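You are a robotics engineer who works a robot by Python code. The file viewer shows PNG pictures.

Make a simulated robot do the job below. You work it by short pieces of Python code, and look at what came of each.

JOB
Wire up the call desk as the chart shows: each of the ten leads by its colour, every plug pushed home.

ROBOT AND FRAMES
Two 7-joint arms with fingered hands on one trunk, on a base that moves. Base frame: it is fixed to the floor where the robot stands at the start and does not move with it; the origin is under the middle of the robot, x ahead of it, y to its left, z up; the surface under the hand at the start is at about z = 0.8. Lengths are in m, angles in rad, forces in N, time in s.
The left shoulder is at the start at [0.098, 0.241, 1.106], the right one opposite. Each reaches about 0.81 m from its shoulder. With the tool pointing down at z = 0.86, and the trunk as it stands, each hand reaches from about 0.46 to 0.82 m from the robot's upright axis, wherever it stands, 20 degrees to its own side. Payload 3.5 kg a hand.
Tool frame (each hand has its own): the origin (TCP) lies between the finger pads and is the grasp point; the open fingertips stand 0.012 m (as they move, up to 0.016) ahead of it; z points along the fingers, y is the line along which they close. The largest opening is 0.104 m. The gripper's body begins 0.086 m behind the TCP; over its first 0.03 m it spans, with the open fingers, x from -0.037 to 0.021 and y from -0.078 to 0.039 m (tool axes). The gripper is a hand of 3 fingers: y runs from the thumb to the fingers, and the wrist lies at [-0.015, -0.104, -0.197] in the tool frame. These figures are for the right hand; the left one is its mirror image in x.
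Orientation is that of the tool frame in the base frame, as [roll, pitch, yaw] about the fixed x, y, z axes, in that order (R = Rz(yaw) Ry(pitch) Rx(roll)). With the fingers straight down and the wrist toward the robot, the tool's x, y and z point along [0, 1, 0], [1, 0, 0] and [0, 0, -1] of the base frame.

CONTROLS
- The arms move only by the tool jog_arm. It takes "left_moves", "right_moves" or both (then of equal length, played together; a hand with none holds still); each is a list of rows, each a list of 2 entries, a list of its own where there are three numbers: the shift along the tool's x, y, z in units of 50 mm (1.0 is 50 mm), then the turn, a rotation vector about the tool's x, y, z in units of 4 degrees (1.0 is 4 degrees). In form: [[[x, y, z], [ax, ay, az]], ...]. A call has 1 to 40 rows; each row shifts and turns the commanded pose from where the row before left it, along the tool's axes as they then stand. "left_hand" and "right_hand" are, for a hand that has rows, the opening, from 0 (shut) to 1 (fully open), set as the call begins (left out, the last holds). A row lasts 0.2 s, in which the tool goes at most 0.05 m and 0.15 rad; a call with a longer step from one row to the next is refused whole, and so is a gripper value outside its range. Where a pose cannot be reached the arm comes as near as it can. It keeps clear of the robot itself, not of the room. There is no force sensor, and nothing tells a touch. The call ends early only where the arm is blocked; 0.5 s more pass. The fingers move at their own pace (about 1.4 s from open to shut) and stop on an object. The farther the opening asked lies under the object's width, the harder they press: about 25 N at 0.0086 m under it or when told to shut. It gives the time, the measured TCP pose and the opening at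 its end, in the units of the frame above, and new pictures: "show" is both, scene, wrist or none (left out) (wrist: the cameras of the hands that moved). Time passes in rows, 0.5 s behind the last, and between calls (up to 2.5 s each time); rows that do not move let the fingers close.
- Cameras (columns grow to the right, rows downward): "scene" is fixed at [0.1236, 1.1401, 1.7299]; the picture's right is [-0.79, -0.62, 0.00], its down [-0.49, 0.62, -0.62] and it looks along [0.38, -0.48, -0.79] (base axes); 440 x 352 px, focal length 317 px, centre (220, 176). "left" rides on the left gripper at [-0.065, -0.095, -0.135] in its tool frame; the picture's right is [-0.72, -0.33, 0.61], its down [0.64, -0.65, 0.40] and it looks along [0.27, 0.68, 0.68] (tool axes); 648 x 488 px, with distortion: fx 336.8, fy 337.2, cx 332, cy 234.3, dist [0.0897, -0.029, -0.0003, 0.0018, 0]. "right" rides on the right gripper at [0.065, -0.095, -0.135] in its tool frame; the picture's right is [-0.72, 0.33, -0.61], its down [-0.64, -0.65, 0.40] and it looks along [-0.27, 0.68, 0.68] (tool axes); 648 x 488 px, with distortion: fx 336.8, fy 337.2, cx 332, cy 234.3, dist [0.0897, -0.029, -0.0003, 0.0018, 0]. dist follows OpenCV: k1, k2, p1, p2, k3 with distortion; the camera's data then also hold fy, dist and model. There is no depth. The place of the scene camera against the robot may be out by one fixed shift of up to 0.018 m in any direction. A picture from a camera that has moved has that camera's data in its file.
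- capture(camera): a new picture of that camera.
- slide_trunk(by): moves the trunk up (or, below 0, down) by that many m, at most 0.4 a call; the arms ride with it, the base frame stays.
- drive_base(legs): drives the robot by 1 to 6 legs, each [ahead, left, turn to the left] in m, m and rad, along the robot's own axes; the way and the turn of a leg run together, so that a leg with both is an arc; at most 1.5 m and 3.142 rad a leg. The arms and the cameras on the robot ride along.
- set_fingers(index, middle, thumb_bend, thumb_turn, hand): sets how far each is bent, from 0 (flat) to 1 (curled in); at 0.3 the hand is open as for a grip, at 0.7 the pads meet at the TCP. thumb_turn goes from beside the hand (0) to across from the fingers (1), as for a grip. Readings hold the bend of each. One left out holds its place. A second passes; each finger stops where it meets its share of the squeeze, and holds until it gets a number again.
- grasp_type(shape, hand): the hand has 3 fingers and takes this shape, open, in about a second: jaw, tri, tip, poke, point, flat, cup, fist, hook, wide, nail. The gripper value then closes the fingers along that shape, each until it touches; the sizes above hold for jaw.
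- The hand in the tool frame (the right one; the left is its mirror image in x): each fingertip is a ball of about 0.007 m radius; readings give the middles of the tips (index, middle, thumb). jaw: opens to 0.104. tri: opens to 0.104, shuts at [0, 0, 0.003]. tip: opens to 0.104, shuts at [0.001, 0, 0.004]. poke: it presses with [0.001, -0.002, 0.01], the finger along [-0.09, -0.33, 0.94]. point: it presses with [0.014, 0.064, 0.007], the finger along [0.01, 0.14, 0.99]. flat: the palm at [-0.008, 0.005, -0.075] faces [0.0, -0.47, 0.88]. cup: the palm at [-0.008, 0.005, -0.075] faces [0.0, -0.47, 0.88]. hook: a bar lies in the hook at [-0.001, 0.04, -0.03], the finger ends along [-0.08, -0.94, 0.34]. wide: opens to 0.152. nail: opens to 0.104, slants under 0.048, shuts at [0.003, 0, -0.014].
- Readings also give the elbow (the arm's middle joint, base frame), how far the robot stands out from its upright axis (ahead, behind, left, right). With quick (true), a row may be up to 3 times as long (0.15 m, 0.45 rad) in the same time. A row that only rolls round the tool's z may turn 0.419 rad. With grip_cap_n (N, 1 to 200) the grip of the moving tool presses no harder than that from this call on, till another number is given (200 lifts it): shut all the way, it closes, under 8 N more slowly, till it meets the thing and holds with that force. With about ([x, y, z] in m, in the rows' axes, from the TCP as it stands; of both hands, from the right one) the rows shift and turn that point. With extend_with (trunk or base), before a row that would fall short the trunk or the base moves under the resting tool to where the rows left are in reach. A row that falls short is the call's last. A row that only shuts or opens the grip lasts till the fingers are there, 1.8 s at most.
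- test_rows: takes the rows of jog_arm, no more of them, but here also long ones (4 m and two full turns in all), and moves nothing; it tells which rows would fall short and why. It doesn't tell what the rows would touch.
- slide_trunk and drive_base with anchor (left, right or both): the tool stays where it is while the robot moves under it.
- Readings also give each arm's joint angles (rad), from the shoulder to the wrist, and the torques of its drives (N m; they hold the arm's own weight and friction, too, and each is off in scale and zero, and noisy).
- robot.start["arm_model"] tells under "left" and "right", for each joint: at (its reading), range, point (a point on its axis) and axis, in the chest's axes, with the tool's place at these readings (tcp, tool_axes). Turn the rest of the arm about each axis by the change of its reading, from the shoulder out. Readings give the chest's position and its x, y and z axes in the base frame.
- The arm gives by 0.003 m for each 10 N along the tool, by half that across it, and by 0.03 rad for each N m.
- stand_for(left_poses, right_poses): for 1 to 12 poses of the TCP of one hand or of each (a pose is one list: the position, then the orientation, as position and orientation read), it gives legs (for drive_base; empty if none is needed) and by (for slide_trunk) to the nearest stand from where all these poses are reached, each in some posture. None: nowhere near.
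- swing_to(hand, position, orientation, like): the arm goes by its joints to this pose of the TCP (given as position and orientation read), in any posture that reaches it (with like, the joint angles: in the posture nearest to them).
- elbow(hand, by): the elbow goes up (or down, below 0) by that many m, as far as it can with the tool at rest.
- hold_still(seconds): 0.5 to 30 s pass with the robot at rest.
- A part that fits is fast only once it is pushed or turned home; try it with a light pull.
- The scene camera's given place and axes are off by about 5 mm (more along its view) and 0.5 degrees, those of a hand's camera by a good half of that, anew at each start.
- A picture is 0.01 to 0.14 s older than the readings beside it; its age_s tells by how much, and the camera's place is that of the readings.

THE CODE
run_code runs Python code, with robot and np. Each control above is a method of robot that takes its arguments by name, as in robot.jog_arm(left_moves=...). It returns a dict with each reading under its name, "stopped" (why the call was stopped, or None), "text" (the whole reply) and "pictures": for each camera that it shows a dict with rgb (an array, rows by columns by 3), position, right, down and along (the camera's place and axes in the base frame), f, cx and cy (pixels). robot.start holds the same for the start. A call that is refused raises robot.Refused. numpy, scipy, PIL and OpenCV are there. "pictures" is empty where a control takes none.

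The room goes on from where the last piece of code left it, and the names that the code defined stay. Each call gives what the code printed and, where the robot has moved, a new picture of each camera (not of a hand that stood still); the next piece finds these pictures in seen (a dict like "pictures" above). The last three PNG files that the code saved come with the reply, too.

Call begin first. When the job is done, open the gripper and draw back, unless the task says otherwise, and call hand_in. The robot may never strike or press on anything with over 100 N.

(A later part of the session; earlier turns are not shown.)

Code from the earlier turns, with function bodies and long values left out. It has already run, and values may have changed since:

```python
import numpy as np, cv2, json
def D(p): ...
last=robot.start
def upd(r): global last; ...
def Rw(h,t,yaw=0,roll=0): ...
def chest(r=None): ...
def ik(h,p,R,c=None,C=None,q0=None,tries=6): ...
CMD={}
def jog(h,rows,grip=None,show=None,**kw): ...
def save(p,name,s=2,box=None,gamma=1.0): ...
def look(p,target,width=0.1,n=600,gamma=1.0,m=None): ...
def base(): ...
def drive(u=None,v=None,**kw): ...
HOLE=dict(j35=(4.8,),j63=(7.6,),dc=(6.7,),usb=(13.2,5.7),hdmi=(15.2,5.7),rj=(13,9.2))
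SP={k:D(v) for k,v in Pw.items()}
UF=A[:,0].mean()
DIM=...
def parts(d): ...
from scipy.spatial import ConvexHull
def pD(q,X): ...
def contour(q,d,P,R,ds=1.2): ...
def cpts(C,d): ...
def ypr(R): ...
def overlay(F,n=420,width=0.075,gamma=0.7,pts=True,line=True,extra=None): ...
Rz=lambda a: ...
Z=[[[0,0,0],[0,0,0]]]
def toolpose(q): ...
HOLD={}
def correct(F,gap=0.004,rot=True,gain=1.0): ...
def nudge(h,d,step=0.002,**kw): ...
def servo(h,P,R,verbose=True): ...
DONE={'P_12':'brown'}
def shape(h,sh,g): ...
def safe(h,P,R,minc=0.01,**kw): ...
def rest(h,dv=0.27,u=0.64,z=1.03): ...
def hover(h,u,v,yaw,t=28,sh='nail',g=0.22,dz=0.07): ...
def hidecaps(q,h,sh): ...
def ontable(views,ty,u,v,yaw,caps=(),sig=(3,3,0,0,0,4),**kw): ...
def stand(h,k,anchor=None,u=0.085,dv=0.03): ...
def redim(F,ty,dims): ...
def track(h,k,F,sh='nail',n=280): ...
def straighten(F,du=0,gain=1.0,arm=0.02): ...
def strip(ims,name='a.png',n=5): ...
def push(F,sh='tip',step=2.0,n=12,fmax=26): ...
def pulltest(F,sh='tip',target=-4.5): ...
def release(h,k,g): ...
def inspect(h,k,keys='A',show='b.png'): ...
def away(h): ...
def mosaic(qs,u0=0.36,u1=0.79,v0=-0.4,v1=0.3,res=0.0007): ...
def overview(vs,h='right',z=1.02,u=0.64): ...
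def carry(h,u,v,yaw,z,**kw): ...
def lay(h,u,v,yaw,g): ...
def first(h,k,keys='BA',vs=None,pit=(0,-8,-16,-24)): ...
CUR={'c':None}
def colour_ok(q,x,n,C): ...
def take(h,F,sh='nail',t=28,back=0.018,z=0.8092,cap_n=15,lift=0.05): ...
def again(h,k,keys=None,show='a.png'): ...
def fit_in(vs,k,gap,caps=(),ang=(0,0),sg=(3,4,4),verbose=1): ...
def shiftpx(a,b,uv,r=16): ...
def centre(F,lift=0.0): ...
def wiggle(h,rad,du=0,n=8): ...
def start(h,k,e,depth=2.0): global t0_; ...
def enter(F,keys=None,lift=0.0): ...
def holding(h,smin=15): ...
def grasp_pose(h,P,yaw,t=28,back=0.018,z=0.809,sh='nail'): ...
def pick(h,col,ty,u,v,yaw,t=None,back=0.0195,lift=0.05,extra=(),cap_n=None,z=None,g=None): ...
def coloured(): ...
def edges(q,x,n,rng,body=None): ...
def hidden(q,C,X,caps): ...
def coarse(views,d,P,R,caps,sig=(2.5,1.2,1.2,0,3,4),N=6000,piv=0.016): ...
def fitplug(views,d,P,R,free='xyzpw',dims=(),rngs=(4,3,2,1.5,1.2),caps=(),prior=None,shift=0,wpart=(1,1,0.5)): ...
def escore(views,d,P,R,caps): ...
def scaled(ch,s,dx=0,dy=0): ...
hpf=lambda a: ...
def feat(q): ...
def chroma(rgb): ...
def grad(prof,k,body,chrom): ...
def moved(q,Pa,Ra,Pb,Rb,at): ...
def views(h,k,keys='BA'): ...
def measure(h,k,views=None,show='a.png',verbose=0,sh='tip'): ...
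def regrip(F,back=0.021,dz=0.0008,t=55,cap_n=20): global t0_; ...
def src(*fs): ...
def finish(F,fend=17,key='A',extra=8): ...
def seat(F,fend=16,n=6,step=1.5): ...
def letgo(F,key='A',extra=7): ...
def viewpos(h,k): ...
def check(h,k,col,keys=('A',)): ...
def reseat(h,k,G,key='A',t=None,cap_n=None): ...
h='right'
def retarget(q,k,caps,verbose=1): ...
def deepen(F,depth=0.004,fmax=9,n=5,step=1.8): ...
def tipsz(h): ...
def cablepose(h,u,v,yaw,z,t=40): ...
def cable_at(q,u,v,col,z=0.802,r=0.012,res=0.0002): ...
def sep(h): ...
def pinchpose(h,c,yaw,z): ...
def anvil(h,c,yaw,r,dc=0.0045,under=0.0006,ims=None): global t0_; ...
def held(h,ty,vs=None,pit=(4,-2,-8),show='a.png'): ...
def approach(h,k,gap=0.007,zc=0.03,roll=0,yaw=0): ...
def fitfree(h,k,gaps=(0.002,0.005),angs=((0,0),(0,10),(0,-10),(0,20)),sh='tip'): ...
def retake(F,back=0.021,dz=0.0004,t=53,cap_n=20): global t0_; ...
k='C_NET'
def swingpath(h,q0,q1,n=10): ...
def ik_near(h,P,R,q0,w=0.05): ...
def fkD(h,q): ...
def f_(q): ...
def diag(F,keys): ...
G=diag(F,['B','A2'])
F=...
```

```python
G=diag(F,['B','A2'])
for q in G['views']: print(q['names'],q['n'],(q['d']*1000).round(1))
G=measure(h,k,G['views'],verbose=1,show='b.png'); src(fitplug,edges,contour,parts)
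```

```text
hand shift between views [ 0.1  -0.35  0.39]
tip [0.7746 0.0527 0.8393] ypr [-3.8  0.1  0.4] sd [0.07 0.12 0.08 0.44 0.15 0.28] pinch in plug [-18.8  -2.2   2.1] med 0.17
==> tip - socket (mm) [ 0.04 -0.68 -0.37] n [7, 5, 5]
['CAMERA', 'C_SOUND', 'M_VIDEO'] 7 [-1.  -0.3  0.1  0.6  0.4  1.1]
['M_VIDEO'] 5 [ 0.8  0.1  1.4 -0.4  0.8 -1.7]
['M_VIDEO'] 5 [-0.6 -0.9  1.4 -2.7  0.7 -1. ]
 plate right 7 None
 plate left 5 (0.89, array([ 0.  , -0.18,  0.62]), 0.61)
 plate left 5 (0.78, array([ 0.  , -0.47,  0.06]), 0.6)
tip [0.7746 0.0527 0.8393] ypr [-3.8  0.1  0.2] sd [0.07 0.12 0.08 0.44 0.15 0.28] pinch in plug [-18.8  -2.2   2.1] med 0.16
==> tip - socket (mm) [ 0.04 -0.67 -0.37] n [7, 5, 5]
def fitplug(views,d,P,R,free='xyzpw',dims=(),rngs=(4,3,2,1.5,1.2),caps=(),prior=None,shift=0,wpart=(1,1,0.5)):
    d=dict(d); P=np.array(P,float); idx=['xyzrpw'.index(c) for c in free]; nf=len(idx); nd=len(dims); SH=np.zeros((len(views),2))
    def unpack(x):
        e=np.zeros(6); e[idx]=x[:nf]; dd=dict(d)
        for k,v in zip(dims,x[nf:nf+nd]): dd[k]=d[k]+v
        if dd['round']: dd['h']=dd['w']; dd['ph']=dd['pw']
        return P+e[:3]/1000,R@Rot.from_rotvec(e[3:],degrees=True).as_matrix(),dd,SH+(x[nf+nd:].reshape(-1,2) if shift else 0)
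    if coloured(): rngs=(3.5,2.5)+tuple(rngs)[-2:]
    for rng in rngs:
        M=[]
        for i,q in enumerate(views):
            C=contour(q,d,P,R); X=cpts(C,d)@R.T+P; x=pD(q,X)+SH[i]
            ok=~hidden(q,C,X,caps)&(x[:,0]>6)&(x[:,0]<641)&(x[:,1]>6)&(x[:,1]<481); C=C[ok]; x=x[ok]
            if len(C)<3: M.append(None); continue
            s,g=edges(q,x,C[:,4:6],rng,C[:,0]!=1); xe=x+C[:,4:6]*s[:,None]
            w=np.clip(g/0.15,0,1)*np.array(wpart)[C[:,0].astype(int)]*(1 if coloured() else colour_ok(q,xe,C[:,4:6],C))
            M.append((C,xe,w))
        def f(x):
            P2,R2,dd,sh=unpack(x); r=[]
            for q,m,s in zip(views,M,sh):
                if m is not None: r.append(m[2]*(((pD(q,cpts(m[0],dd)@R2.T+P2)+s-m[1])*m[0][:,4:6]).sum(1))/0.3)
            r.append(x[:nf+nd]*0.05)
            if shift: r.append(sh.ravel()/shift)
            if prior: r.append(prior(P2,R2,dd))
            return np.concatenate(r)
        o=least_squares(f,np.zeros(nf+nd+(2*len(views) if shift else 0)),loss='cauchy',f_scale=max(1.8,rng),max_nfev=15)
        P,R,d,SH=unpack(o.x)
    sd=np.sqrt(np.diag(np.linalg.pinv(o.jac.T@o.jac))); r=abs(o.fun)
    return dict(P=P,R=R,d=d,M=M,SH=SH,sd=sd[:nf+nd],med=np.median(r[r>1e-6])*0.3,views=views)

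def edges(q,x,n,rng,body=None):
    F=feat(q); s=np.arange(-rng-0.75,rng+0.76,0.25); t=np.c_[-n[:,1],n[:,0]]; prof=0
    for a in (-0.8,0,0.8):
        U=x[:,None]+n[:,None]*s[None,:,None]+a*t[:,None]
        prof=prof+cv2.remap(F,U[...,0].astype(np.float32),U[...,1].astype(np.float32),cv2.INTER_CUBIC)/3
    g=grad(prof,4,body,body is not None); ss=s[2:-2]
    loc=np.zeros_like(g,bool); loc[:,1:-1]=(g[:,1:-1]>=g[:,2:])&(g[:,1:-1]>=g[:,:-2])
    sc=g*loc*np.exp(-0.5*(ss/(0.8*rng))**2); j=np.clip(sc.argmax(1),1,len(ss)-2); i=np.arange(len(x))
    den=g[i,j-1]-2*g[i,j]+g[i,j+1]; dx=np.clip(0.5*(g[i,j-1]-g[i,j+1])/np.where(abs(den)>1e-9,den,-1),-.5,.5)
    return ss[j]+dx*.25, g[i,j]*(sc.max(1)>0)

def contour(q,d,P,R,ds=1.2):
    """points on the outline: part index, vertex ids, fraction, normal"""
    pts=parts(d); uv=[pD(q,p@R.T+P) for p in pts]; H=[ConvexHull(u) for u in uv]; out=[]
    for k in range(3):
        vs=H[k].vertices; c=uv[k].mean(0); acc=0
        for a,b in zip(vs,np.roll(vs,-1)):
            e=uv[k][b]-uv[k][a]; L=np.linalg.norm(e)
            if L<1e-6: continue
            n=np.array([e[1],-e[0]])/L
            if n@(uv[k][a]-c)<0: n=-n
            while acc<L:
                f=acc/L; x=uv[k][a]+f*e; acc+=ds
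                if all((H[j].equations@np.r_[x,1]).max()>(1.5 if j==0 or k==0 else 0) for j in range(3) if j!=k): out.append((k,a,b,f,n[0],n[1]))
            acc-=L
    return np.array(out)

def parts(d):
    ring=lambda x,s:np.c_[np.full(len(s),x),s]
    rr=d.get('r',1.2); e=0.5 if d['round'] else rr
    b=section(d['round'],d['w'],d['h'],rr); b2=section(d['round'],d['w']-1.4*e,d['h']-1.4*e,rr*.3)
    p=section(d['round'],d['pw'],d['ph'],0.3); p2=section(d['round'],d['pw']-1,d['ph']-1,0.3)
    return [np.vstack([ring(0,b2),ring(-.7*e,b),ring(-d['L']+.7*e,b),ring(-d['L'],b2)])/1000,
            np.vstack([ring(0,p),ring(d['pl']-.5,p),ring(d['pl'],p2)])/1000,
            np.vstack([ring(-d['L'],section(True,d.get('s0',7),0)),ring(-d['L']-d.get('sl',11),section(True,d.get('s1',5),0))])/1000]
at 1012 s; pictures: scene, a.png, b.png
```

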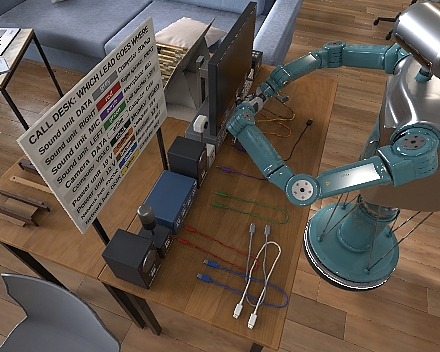

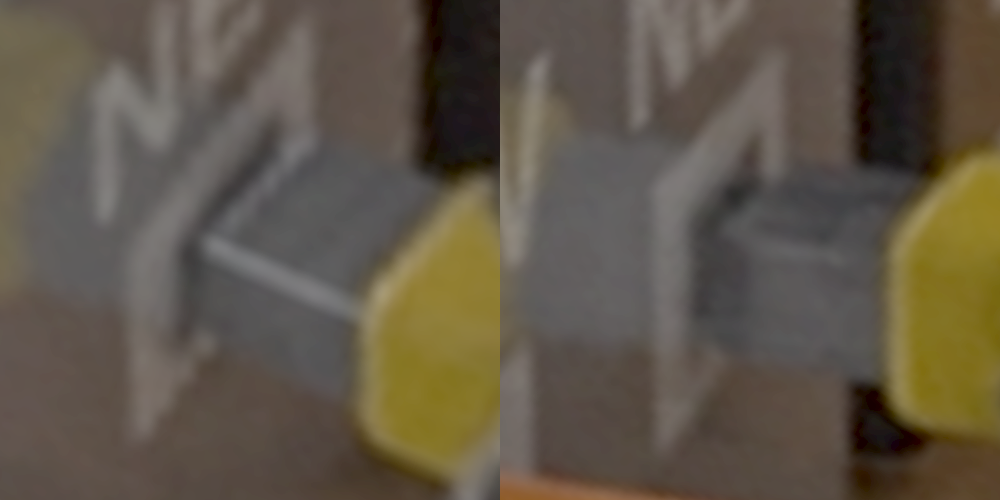

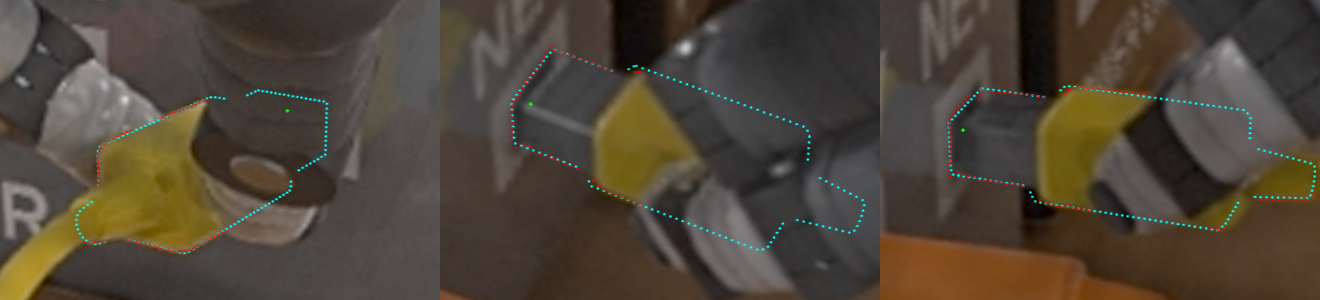

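```python
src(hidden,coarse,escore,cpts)
def contour(q,d,P,R,ds=1.2):
    """points on the outline: part index, vertex ids, fraction, normal"""
    pts=parts(d); uv=[pD(q,p@R.T+P) for p in pts]; H=[ConvexHull(u) for u in uv]; out=[]
    behind=(D(q['position'])-P)@R[:,0]<-0.01
    for k in range(3):
        vs=H[k].vertices; c=uv[k].mean(0); acc=0
        for a,b in zip(vs,np.roll(vs,-1)):
            e=uv[k][b]-uv[k][a]; L=np.linalg.norm(e)
            if L<1e-6: continue
            n=np.array([e[1],-e[0]])/L
            if n@(uv[k][a]-c)<0: n=-n
            while acc<L:
                f=acc/L; x=uv[k][a]+f*e; acc+=ds
                if k==1 and (P+R@(pts[1][a]*(1-f)+pts[1][b]*f))[0]>UF-0.0022: continue
                if all((H[j].equations@np.r_[x,1]).max()>(1.5 if j==0 or k==0 else 0) for j in range(3) if j!=k and not(k==0 and j==1 and behind)): out.append((k,a,b,f,n[0],n[1]))
            acc-=L
    return np.array(out)
for i in range(2): G=measure(h,k,G['views'],verbose=0,show='b.png')
```

```text
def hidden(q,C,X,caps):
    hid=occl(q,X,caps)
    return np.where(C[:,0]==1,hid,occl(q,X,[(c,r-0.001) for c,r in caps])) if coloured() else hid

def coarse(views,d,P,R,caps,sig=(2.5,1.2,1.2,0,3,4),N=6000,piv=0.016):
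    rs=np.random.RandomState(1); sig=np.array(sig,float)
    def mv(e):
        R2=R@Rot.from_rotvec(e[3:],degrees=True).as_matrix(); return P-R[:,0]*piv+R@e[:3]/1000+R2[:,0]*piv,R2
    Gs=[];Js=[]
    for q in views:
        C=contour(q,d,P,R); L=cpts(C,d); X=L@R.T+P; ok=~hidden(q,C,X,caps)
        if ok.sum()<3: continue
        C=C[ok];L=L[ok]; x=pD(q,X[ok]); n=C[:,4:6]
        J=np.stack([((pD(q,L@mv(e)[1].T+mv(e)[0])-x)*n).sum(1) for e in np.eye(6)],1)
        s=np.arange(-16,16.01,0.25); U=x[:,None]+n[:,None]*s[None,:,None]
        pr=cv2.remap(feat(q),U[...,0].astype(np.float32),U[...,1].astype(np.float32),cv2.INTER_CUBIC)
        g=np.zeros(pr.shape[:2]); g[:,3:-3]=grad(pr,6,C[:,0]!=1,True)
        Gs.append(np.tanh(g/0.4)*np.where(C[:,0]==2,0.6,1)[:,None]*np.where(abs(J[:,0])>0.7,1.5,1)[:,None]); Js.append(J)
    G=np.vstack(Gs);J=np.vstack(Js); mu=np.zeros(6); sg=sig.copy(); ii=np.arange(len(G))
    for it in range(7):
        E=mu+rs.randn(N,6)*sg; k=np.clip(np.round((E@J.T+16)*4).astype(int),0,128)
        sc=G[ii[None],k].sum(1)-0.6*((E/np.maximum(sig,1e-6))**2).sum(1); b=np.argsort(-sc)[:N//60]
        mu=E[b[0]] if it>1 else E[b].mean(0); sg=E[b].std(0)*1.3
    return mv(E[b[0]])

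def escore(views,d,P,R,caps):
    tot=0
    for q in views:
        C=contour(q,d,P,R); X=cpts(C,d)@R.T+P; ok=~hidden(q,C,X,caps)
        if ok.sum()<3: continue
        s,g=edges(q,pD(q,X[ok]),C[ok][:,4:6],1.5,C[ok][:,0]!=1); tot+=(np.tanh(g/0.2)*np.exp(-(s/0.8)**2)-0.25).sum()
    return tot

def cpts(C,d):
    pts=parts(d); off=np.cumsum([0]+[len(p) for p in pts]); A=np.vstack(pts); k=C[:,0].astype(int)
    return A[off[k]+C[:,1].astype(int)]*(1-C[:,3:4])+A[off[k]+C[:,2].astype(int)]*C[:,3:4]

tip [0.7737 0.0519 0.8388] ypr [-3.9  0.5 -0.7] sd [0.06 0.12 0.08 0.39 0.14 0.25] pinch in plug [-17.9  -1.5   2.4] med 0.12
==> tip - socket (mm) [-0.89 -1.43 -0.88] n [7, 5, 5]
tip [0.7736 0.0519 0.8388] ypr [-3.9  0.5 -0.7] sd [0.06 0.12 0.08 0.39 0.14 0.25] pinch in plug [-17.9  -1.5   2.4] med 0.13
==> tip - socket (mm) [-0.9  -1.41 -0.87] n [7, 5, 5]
at 1012 s; pictures: b.png
```

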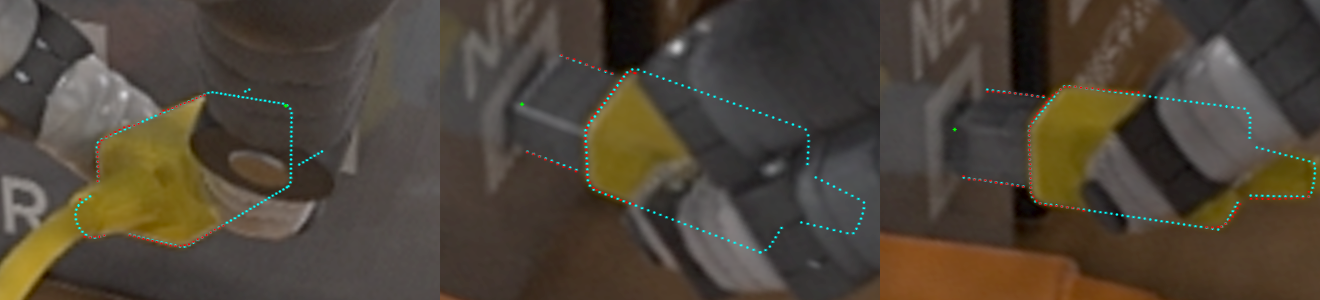

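```python
DIM['rj']['pl']=12.4
nudge(h,[-3,0,0]); jog(h,Z,0.0,grip_cap_n=200); F=again(h,k,['B','A2'],show='b.png')
correct(F,0.0045); F=again(h,k,['B','A2'],show='b.png')
if abs(ypr(F['R'])).max()>2: correct(F,0.0045); F=again(h,k,['B','A2'],show='b.png')
F=start(h,k,centre(F,0.0001),depth=2.5)
if F['in']: F=push(F)
else: save(F['im'],'a.png',1)
```

```text
hand shift between views [-0.04 -0.3   0.18]
tip [0.7739 0.051  0.8398] ypr [-3.4 -0.4  1.2] sd [0.05 0.11 0.08 0.4  0.14 0.24] pinch in plug [-18.5  -1.1   2.2] med 0.13
==> tip - socket (mm) [-0.62 -2.33  0.13] n [6, 5, 5]
hand shift between views [ 0.09 -0.21 -0.1 ]
tip [0.7707 0.0553 0.8398] ypr [ 3.8 -0.4 -0.7] sd [0.05 0.12 0.08 0.44 0.16 0.25] pinch in plug [-18.6  -1.3   2. ] med 0.18
==> tip - socket (mm) [-3.88  1.96  0.21] n [5, 5, 5]
hand shift between views [-0.33 -0.49  0.17]
tip [0.77   0.0516 0.839 ] ypr [-3.7 -0.1 -0.1] sd [0.06 0.09 0.05 0.4  0.14 0.24] pinch in plug [-17.9  -1.5   2. ] med 0.18
==> tip - socket (mm) [-4.55 -1.71 -0.6 ] n [7, 5, 5]
  bias spread [-0.2 -0.   0.1  0.   0.4 -0.  -0.3  0. ]
 gap 11.0 ang [-3.4  0.1] F [ 1.7 -0.3 -0.4] give 1.7 pinch [-17.8  -1.2   2.8] sep 22.8 x [ 1.  -1.2] med 0.16
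in
 gap 9.9 ang [-0.6 -0.7] F [ 2.4 -1.6  0.1] give 1.1 pinch [-17.7  -0.9   3.2] sep 22.0 x [2.5 0. ] med 0.20
 gap 9.3 ang [-1.1  1.1] F [ 5.  -1.7 -0.1] give 3.4 pinch [-17.8  -1.1   2.9] sep 21.8 x [ 0.9 -0.9] med 0.19
 gap 6.7 ang [-1.1 -0.1] F [ 5.1 -1.8 -0.1] give 2.7 pinch [-17.6  -1.    2.9] sep 21.8 x [ 0.9 -0.9] med 0.17
 gap 6.1 ang [-0.9  0.3] F [ 7.  -2.3 -0.4] give 3.9 pinch [-17.5  -1.1   2.8] sep 21.8 x [ 0.9 -0.9] med 0.17
 gap 5.2 ang [-1.7 -0.5] F [10.3 -2.  -0.9] give 4.6 pinch [-17.8  -0.9   2.9] sep 21.4 x [0.9 0.4] med 0.21
 gap 4.6 ang [-2.4 -0.2] F [11.9 -2.5 -0.4] give 5.7 pinch [-17.5  -0.9   3. ] sep 21.4 x [0.9 0.4] med 0.15
 gap 2.3 ang [-1.  -0.5] F [10.4 -3.2 -0.5] give 5.4 pinch [-17.4  -0.9   2.8] sep 21.4 x [0.9 0.4] med 0.16
 gap 0.9 ang [-0.3  0.2] F [12.1 -3.4  0.1] give 5.7 pinch [-17.2  -0.9   2.9] sep 21.4 x [0.9 0.4] med 0.15
 gap 0.8 ang [-0.2  0.2] F [14.2 -3.1  0.1] give 6.6 pinch [-17.   -0.8   2.9] sep 21.4 x [0.9 0.4] med 0.15
at 1034 s; pictures: scene, right, b.png, a.png
```

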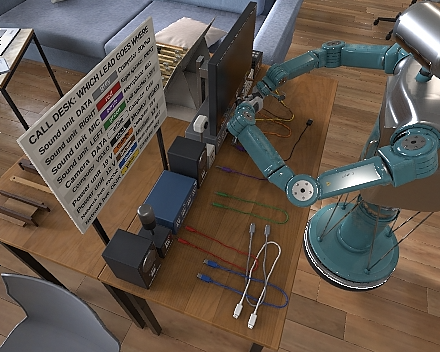

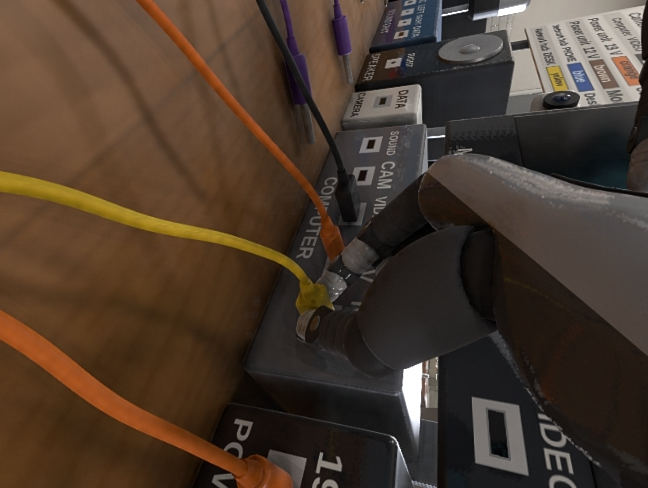

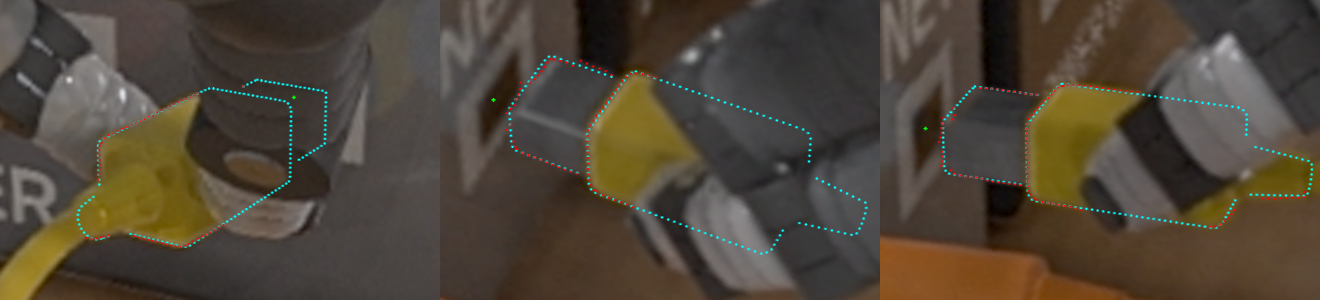

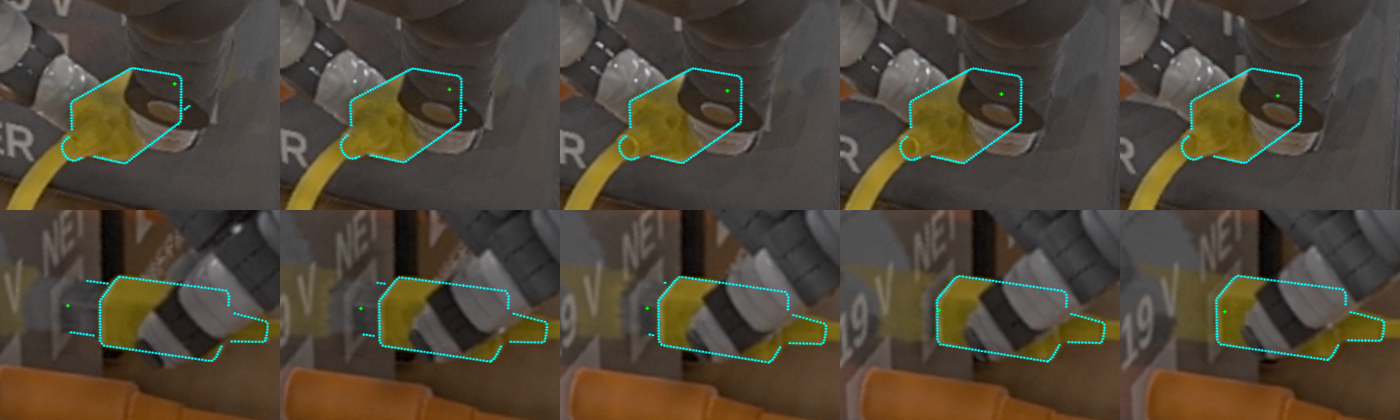

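```python
F=seat(F,21,5); G=letgo(F,'A2'); G=inspect(h,k,['A2','B'])
```

```text
gap 0.6 ang [0.  0.3] F [15.1 -3.2  1. ] give 7.6 pinch [-16.7  -0.5   3. ] sep 21.4 x [0.9 0.4] med 0.16
 gap 0.8 ang [ 1.  -0.1] F [19.  -2.7 -0. ] give 8.8 pinch [-15.7  -0.8   2.3] sep 21.9 x [ 1.1 -0.1] med 0.21
 gap 0.9 ang [0.9 0. ] F [21.1 -1.3 -1.1] give 9.6 pinch [-15.4  -0.7   2.2] sep 22.4 x [1.1 0.7] med 0.19
 gap 0.5 ang [ 0.9 -0.1] F [13.1 -3.8  1.2] give 5.5 pinch [-15.8  -0.9   2.5] sep 22.4 x [1.1 0.7] med 0.19
    C_NET gap 0.4 yaw,pitch [ 0.4 -0.2] med 0.18
hand shift between views [ 0.14  0.09 -0.24]
    C_NET gap 0.3 yaw,pitch [ 0.6 -0.1] med 0.15
at 1043 s; pictures: scene, right, left, b.png
```

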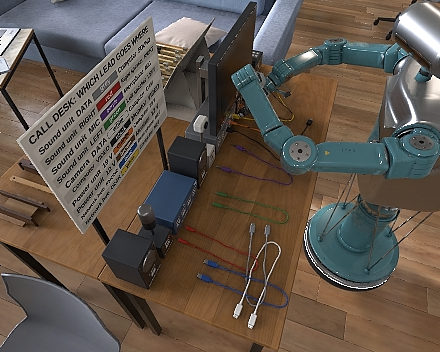

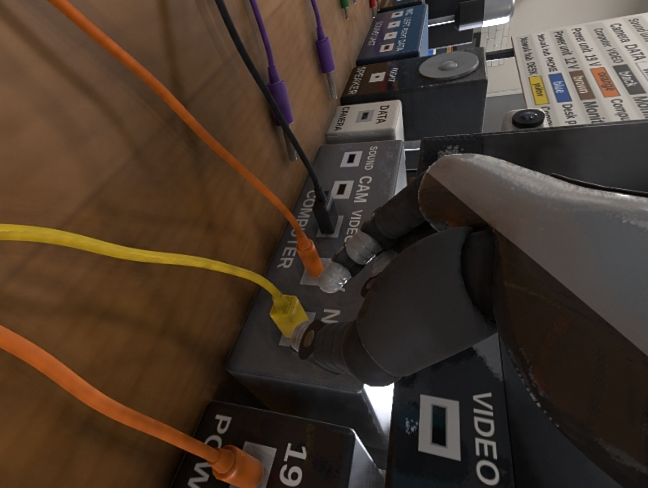

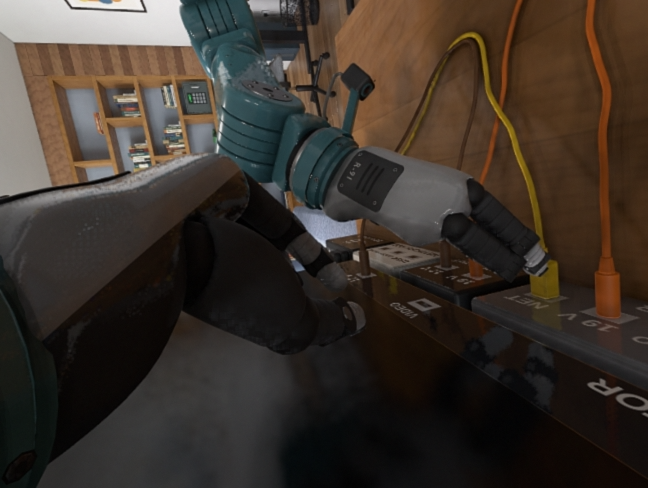

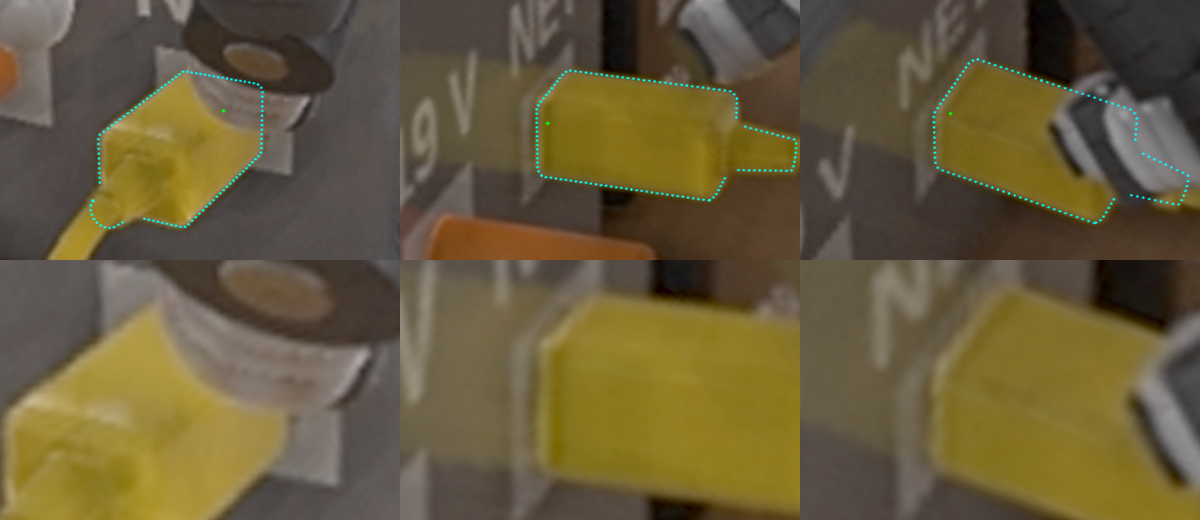

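```python
DONE['C_NET']='yellow'; away(h); safe(h,[0.65,0.0,1.0],Rw(h,40,0)); drive(0.085,-0.10)
qs=overview([-0.2,-0.34]); save(mosaic(qs,0.40,0.79,-0.42,0.15,0.0006),'a.png',1); print(last['right_joint angles'])
```

```text
base [ 0.0859 -0.0977 -0.0037]
[1.709, 0.96, -1.1, 1.651, 1.836, -1.363, -0.757]
at 1052 s; pictures: scene, right, left, a.png
```

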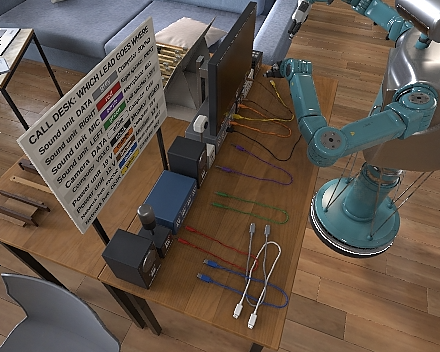

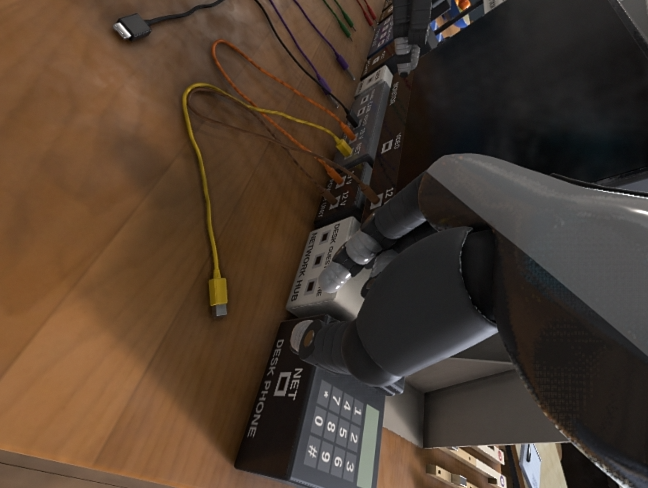

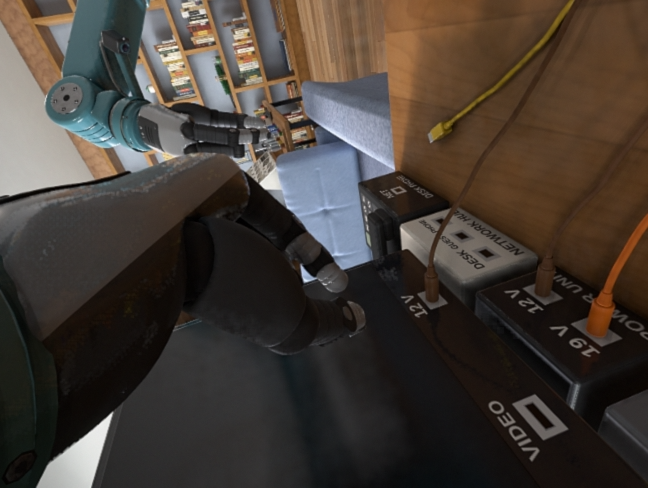

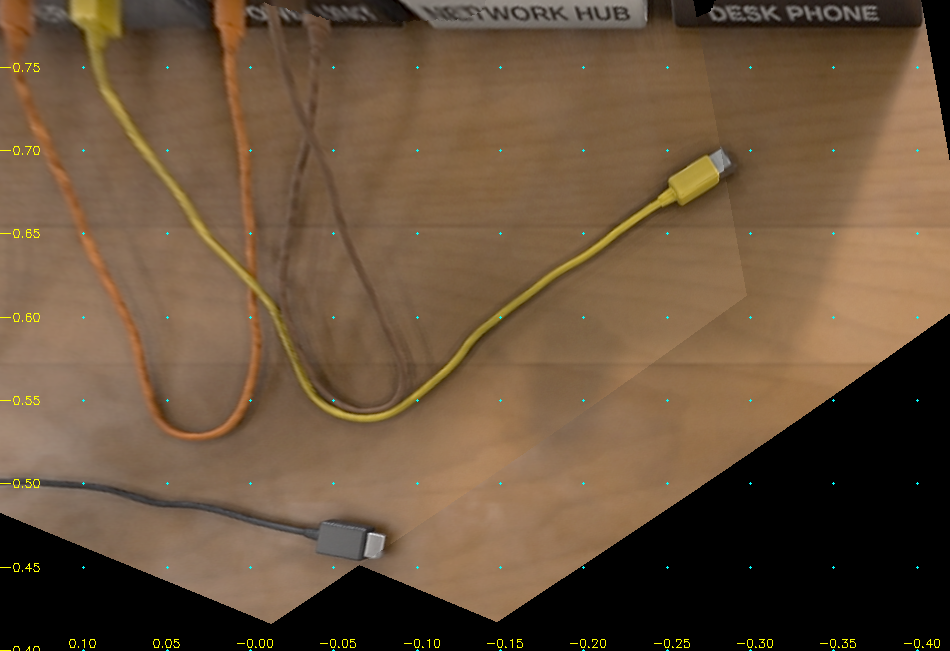

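```python
k='H_DESK'; safe('left',[0.66,0.12,1.06],Rw('left',55,-20))
F=pick(h,'yellow','rj',0.689,-0.279,-57,t=49,lift=0.03,extra=[qs[1]]); print(last['right_joint angles'])
carry(h,0.70,-0.22,0,0.842); print(last['right_joint angles'])
approach(h,k,zc=0.0)
F=first(h,k,['B','A'],pit=(4,-2,-8))
```

```text
rj [ 0.6881 -0.2777  0.8061] [-58.   0.   0.] [0.18 0.21 0.12] 0.13
tips z [0.8073 0.8078]
sep closed 23.2 lifted 24.1 [  0.7  11.2   4.3  -1.3 -12.8   3.4]
[1.422, 0.552, -1.592, 1.953, 0.14, -1.55, 0.607]
[1.702, 0.873, -1.892, 1.925, 0.452, -0.291, -0.017]
hand shift between views [-0.02 -0.02  0.29]
scores [(96, -2), (94, -2), (95, -2)]
tip [ 0.7662 -0.132   0.8407] ypr [-0.1 -2.2 -1.6] sd [0.05 0.1  0.06 0.37 0.17 0.27] pinch in plug [-18.5  -1.2   1.9] med 0.18
==> tip - socket (mm) [-8.16  0.75  1.12] n [8, 5, 6]
at 1072 s; pictures: scene, right, left, c.png, a.png
```

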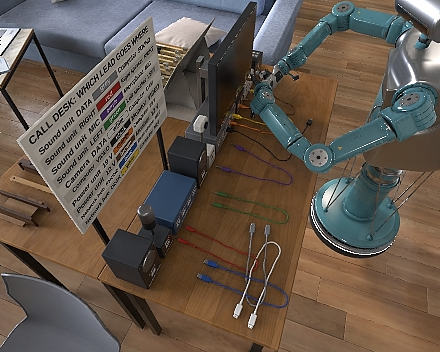

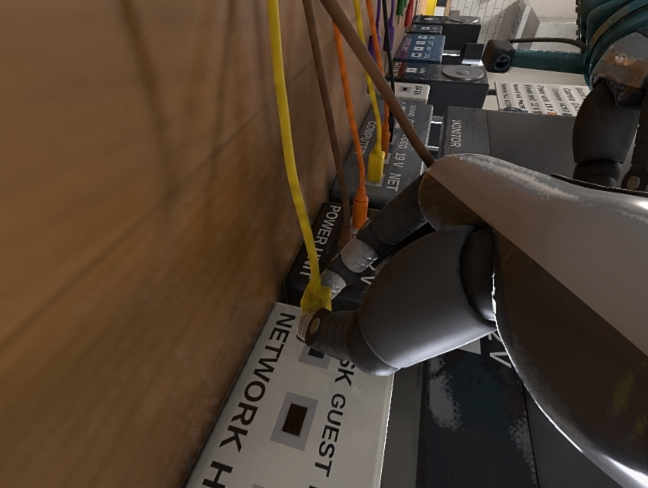

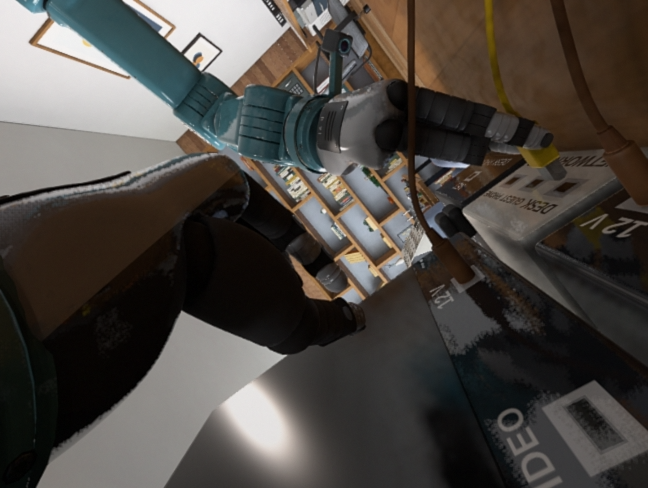

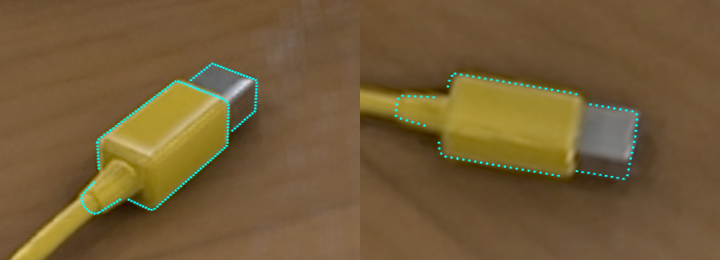

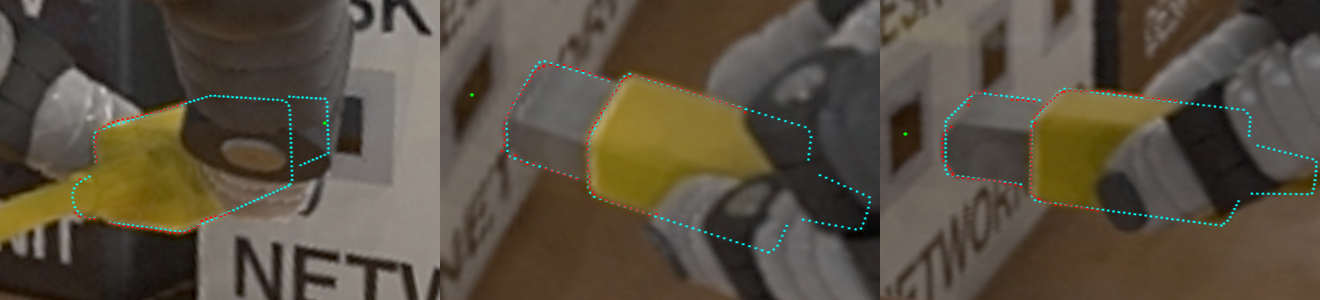

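```python
print(last['right_joint angles']); jog(h,Z,0.0,grip_cap_n=200)
F=enter(F,['B','A'],lift=0.0)
if F['in']: F=push(F)
else: save(F['im'],'a.png',1)
```

```text
[1.709, 0.531, -1.885, 1.625, 0.501, -0.309, 0.051]
hand shift between views [-0.06 -0.1   0.33]
tip [ 0.7703 -0.1318  0.8397] ypr [ 0.4 -0.3  1.7] sd [0.06 0.13 0.07 0.33 0.17 0.33] pinch in plug [-18.9  -1.5   1.9] med 0.18
==> tip - socket (mm) [-4.06  0.96  0.11] n [8, 4, 5]
  bias spread [ 0.4  0.2  0.5  0.3 -0.5 -0.5 -0.3  0.1]
 gap 11.1 ang [ 0.4 -2. ] F [ 0.8 -0.1  0. ] give 0.7 pinch [-18.7  -1.2   1.8] sep 24.6 x [ 1.5 -1.5] med 0.14
in
 gap 9.9 ang [ 0.8 -1.1] F [ 0.6 -0.5  1. ] give 1.0 pinch [-19.7  -0.8   1.2] sep 22.5 x [3.6 0.1] med 0.20
 gap 8.2 ang [-0.4 -0. ] F [3.9 0.5 0.7] give 1.3 pinch [-18.5  -1.5   0.9] sep 23.3 x [ 2.6 -1.3] med 0.15
 gap 6.7 ang [-0.8  0.5] F [4.9 1.1 1.5] give 2.2 pinch [-18.5  -1.7   1.5] sep 22.5 x [ 0.6 -1.3] med 0.17
 gap 6.1 ang [-0.  -0.3] F [7.1 1.2 0.9] give 3.5 pinch [-18.8  -0.9   1.5] sep 21.3 x [ 0.6 -0.6] med 0.15
 gap 5.2 ang [ 0.4 -0.3] F [10.   0.5  1.7] give 4.3 pinch [-18.5  -1.    1.7] sep 21.3 x [ 0.6 -0.6] med 0.16
 gap 4.7 ang [-0.1 -0.9] F [11.6  0.4  1.6] give 5.6 pinch [-18.1  -1.6   1.8] sep 21.8 x [ 1.4 -1.8] med 0.17
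 gap 4.3 ang [-0.8 -0.6] F [16.7  4.2 -0.2] give 6.7 pinch [-18.2  -1.1   1.4] sep 21.3 x [ 1.4 -0.1] med 0.15
 gap 1.8 ang [-0.5 -1. ] F [14.7  1.5  1.3] give 6.2 pinch [-17.7  -0.9   1.3] sep 21.8 x [ 1.2 -0.1] med 0.19
 gap 0.1 ang [-0.2 -0.4] F [13.8  1.2  1.4] give 6.6 pinch [-18.   -1.3   1.2] sep 21.1 x [ 1.6 -0.1] med 0.20
 gap 0.1 ang [-0.3 -0.7] F [16.6  2.3  1.3] give 7.4 pinch [-17.7  -1.2   1.2] sep 21.1 x [ 1.6 -0.1] med 0.17
at 1087 s; pictures: scene, right, b.png, a.png
```

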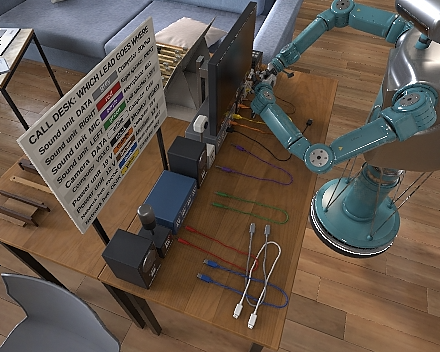

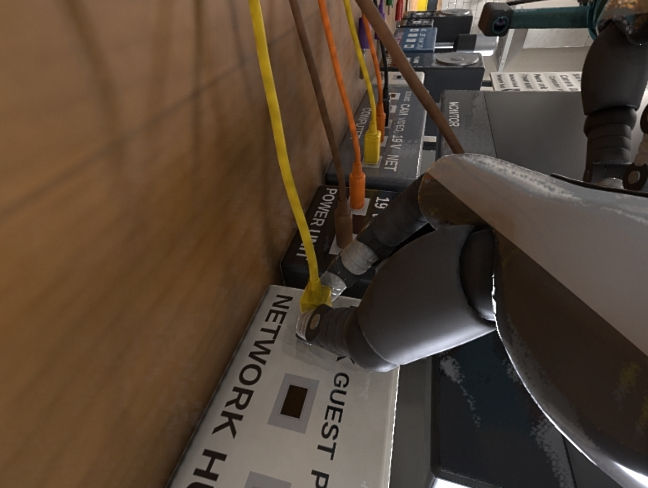

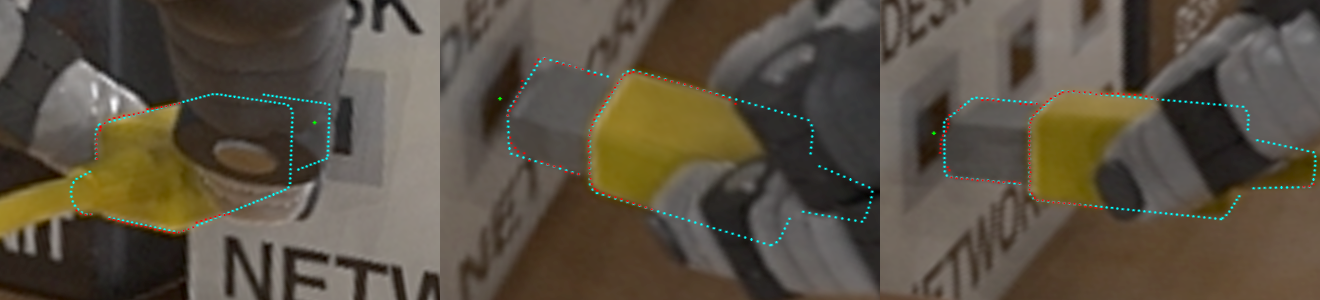

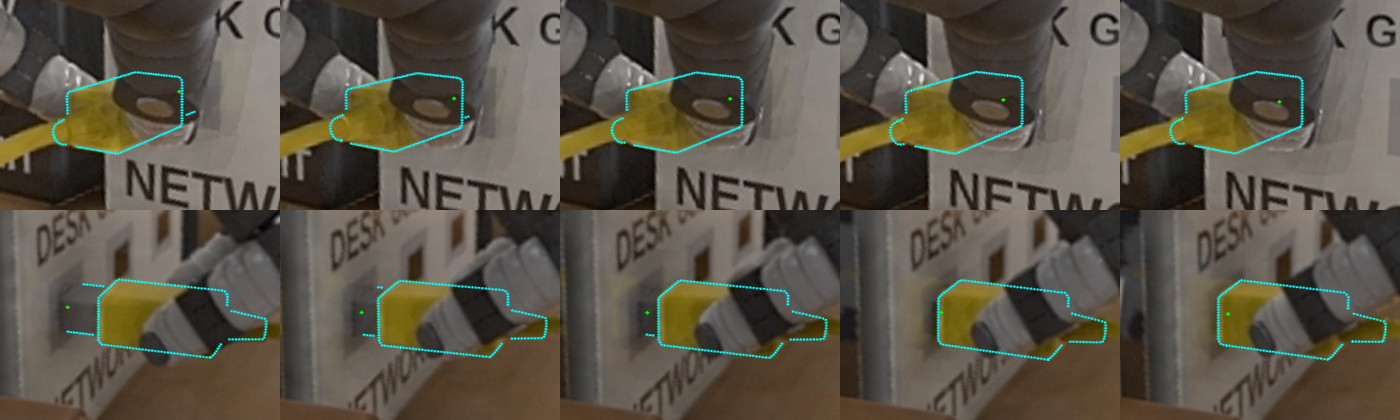

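```python
F=seat(F,19,2); G=letgo(F,'A'); DONE['H_DESK']='yellow'
safe('left',[0.67,0.05,1.06],Rw('left',55,-15)); nudge(h,[-20,-50,15],step=0.015); safe(h,[0.66,-0.22,1.0],Rw(h,40,0))
r=upd(robot.elbow(hand='right',by=-0.06)); CMD.pop(h,None); print(r['right_joint angles'],D(np.array(r['right_elbow'])))
def ikat(h,P,R,bu,bv,tries=4):
    c,C=chest(); b=base(); o=ik(h,np.array(P),R,c+[bu-b[0],bv-b[1],0],C,q0=np.array(last[h+'_joint angles']),tries=tries); return round(o[0],4),o[1].round(2),round(o[2]*1000,1)
P,R=grasp_pose(h,[0.465,-0.069,0],-100,t=47,back=0.0195,z=0.8076,sh='tip')
for bu in (-0.03,-0.1):
    for bv in (0.1,0.25,0.4): print(bu,bv,ikat(h,P,R,bu,bv))
```

```text
gap 0.1 ang [-0.2 -0.5] F [18.4  3.3  1.1] give 8.4 pinch [-17.7  -1.7   1.4] sep 21.9 x [1.6 0.7] med 0.16
 gap 0.2 ang [-0.3 -0.3] F [19.9  3.9  1.7] give 9.2 pinch [-16.9  -1.5   1.9] sep 21.9 x [1.6 0.7] med 0.21
 gap 0.3 ang [-0.2  0. ] F [12.   0.9  1.3] give 5.5 pinch [-17.1  -1.7   2. ] sep 21.9 x [1.6 0.7] med 0.18
    H_DESK gap 0.2 yaw,pitch [0.3 0.1] med 0.26
[2.281, 0.841, -1.993, 1.981, 1.564, -0.522, -0.585] [ 0.3856 -0.5477  1.1983]
-0.03 0.1 (np.float64(0.0052), array([ 0.51, -0.23, -0.63,  1.73, -1.1 , -1.82,  0.09]), np.float64(0.0))
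-0.03 0.25 (np.float64(0.0025), array([ 0.38, -0.02, -0.31,  2.03, -0.91, -1.62, -0.14]), np.float64(0.0))
-0.03 0.4 (np.float64(0.0012), array([ 0.33,  0.2 ,  0.07,  2.06, -0.54, -1.43, -0.28]), np.float64(0.0))
-0.1 0.1 (np.float64(0.0047), array([ 1.78,  0.05, -2.09,  1.44,  0.88, -1.8 ,  1.38]), np.float64(0.0))
-0.1 0.25 (np.float64(0.002), array([ 0.6 ,  0.02, -0.32,  1.74, -0.81, -1.6 , -0.04]), np.float64(0.0))
-0.1 0.4 (np.float64(0.0011), array([ 0.65,  0.63, -0.43,  1.77, -0.24, -1.56,  0.21]), np.float64(0.1))
at 1099 s; pictures: scene, right, left, b.png
```

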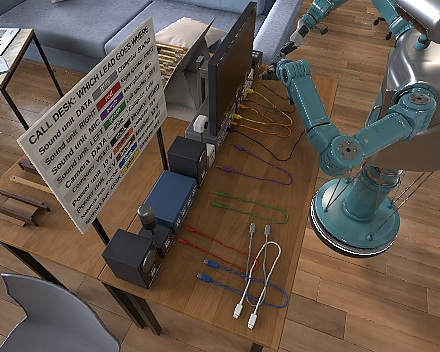

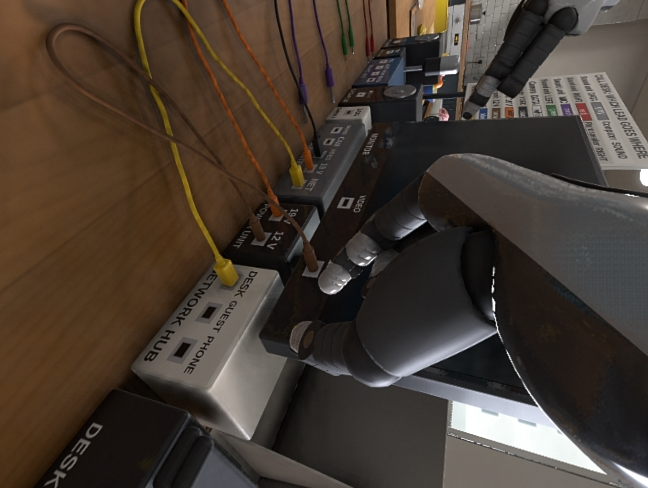

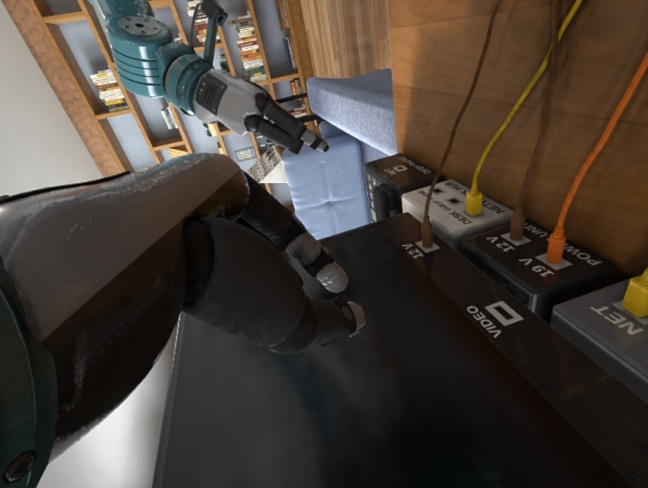

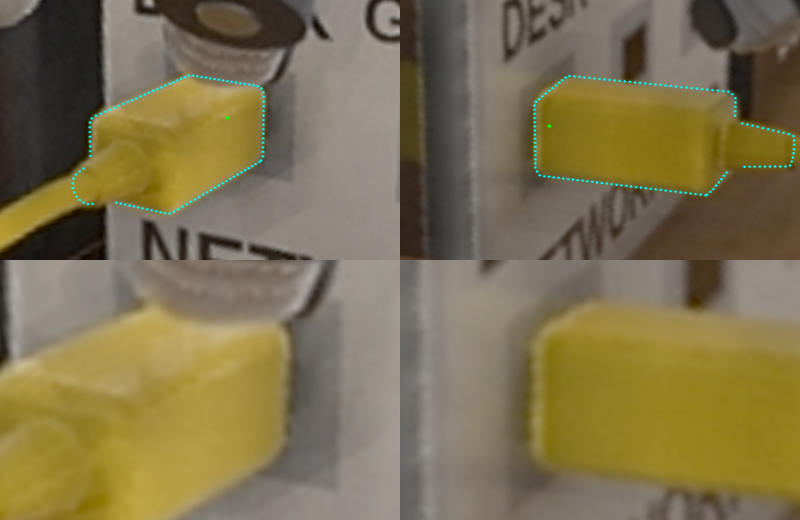

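```python
def tidy(h,z=1.08):
    e=D(np.array(last[h+'_elbow']))[2]
    if abs(e-z)>0.04:
        r=upd(robot.elbow(hand=h,by=float(z-e))); CMD.pop(h,None)
    print(h,'q',last[h+'_joint angles'],'elbow',D(np.array(last[h+'_elbow'])))
tidy(h); k='M_VIDEO'
safe(h,[0.66,-0.3,0.98],Rw(h,35,-30)); rest('left',0.25,0.64,1.06); tidy('left')
drive(-0.06,0.25)
CUR['c']='black'; q=hover(h,0.465,-0.069,-100,t=40,sh='tip',g=30/104,dz=0.065); print(last['right_joint angles'],q['n'])
F=ontable([q],'hdmi',0.465,-0.069,-100,caps=hidecaps(q,h,'tip')); save(overlay(F,400,pts=False)[50:-50],'c.png',1)
```

```text
right q [1.62, 0.845, -1.168, 1.981, 1.344, -0.984, -0.665] elbow [ 0.3986 -0.5509  1.0831]
left q [1.607, 1.211, -0.991, 1.89, 1.95, -1.049, -1.37] elbow [0.3161 0.4125 1.0974]
base [-0.0588  0.2501  0.0073]
[1.438, 0.773, -1.415, 2.056, 0.403, -2.011, 0.96] 2
hdmi [ 0.4646 -0.0725  0.8052] [-100.2    0.     0. ] [0.04 0.05 0.15] 0.16
at 1109 s; pictures: scene, right, left, c.png
```

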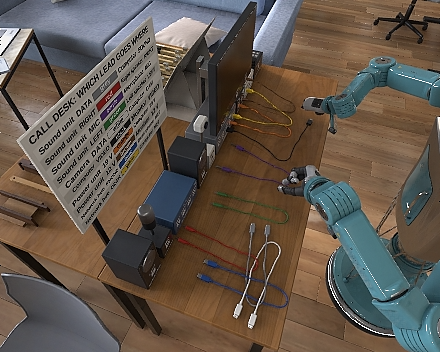

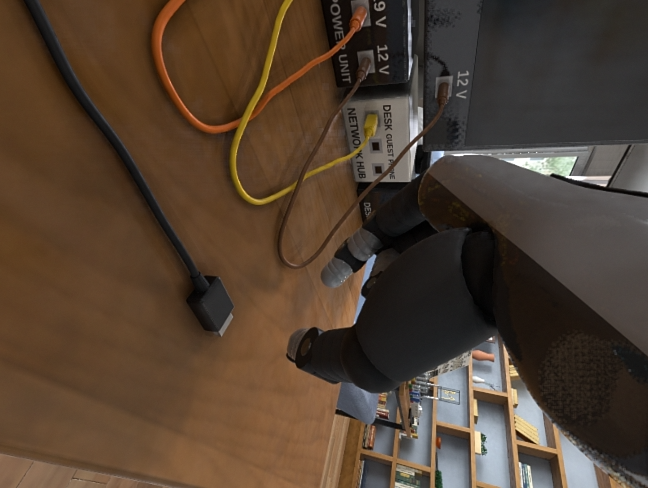

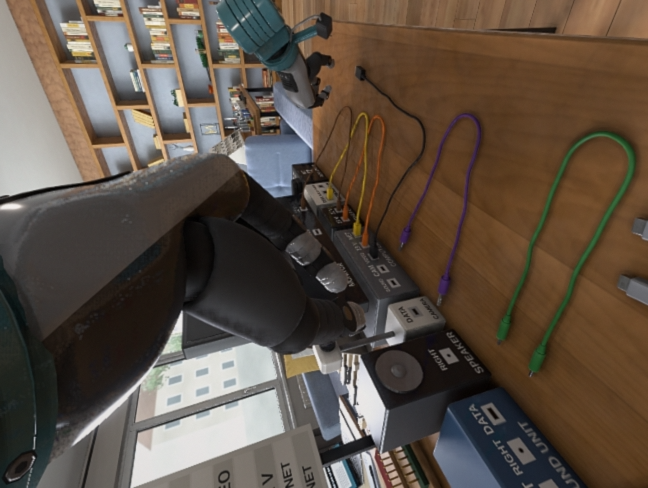

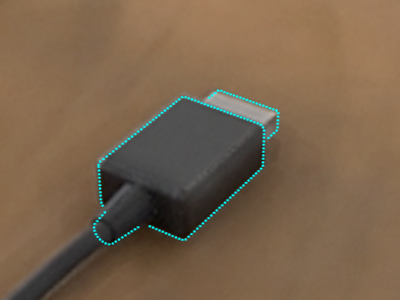

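```python
drive(-0.06,0.35,anchor='right'); tidy(h,1.0)
F=pick(h,'black','hdmi',0.4646,-0.0725,-100,t=46,lift=0.04); print(last['right_joint angles'])
```

```text
base [-0.0575  0.3514  0.0043]
right q [1.134, 0.998, -1.04, 2.063, 0.284, -1.813, 0.696] elbow [ 0.1899 -0.1292  1.0044]
hdmi [ 0.4656 -0.0727  0.8052] [-100.1    0.     0. ] [0.04 0.05 0.15] 0.18
tips z [0.807  0.8092]
sep closed 29.3 lifted 29.9 [  0.   11.4   3.7  -1.2 -18.5   2.9]
[1.086, 0.937, -1.108, 2.011, 0.131, -1.841, 0.684]
at 1120 s; pictures: scene, right, left, c.png
```

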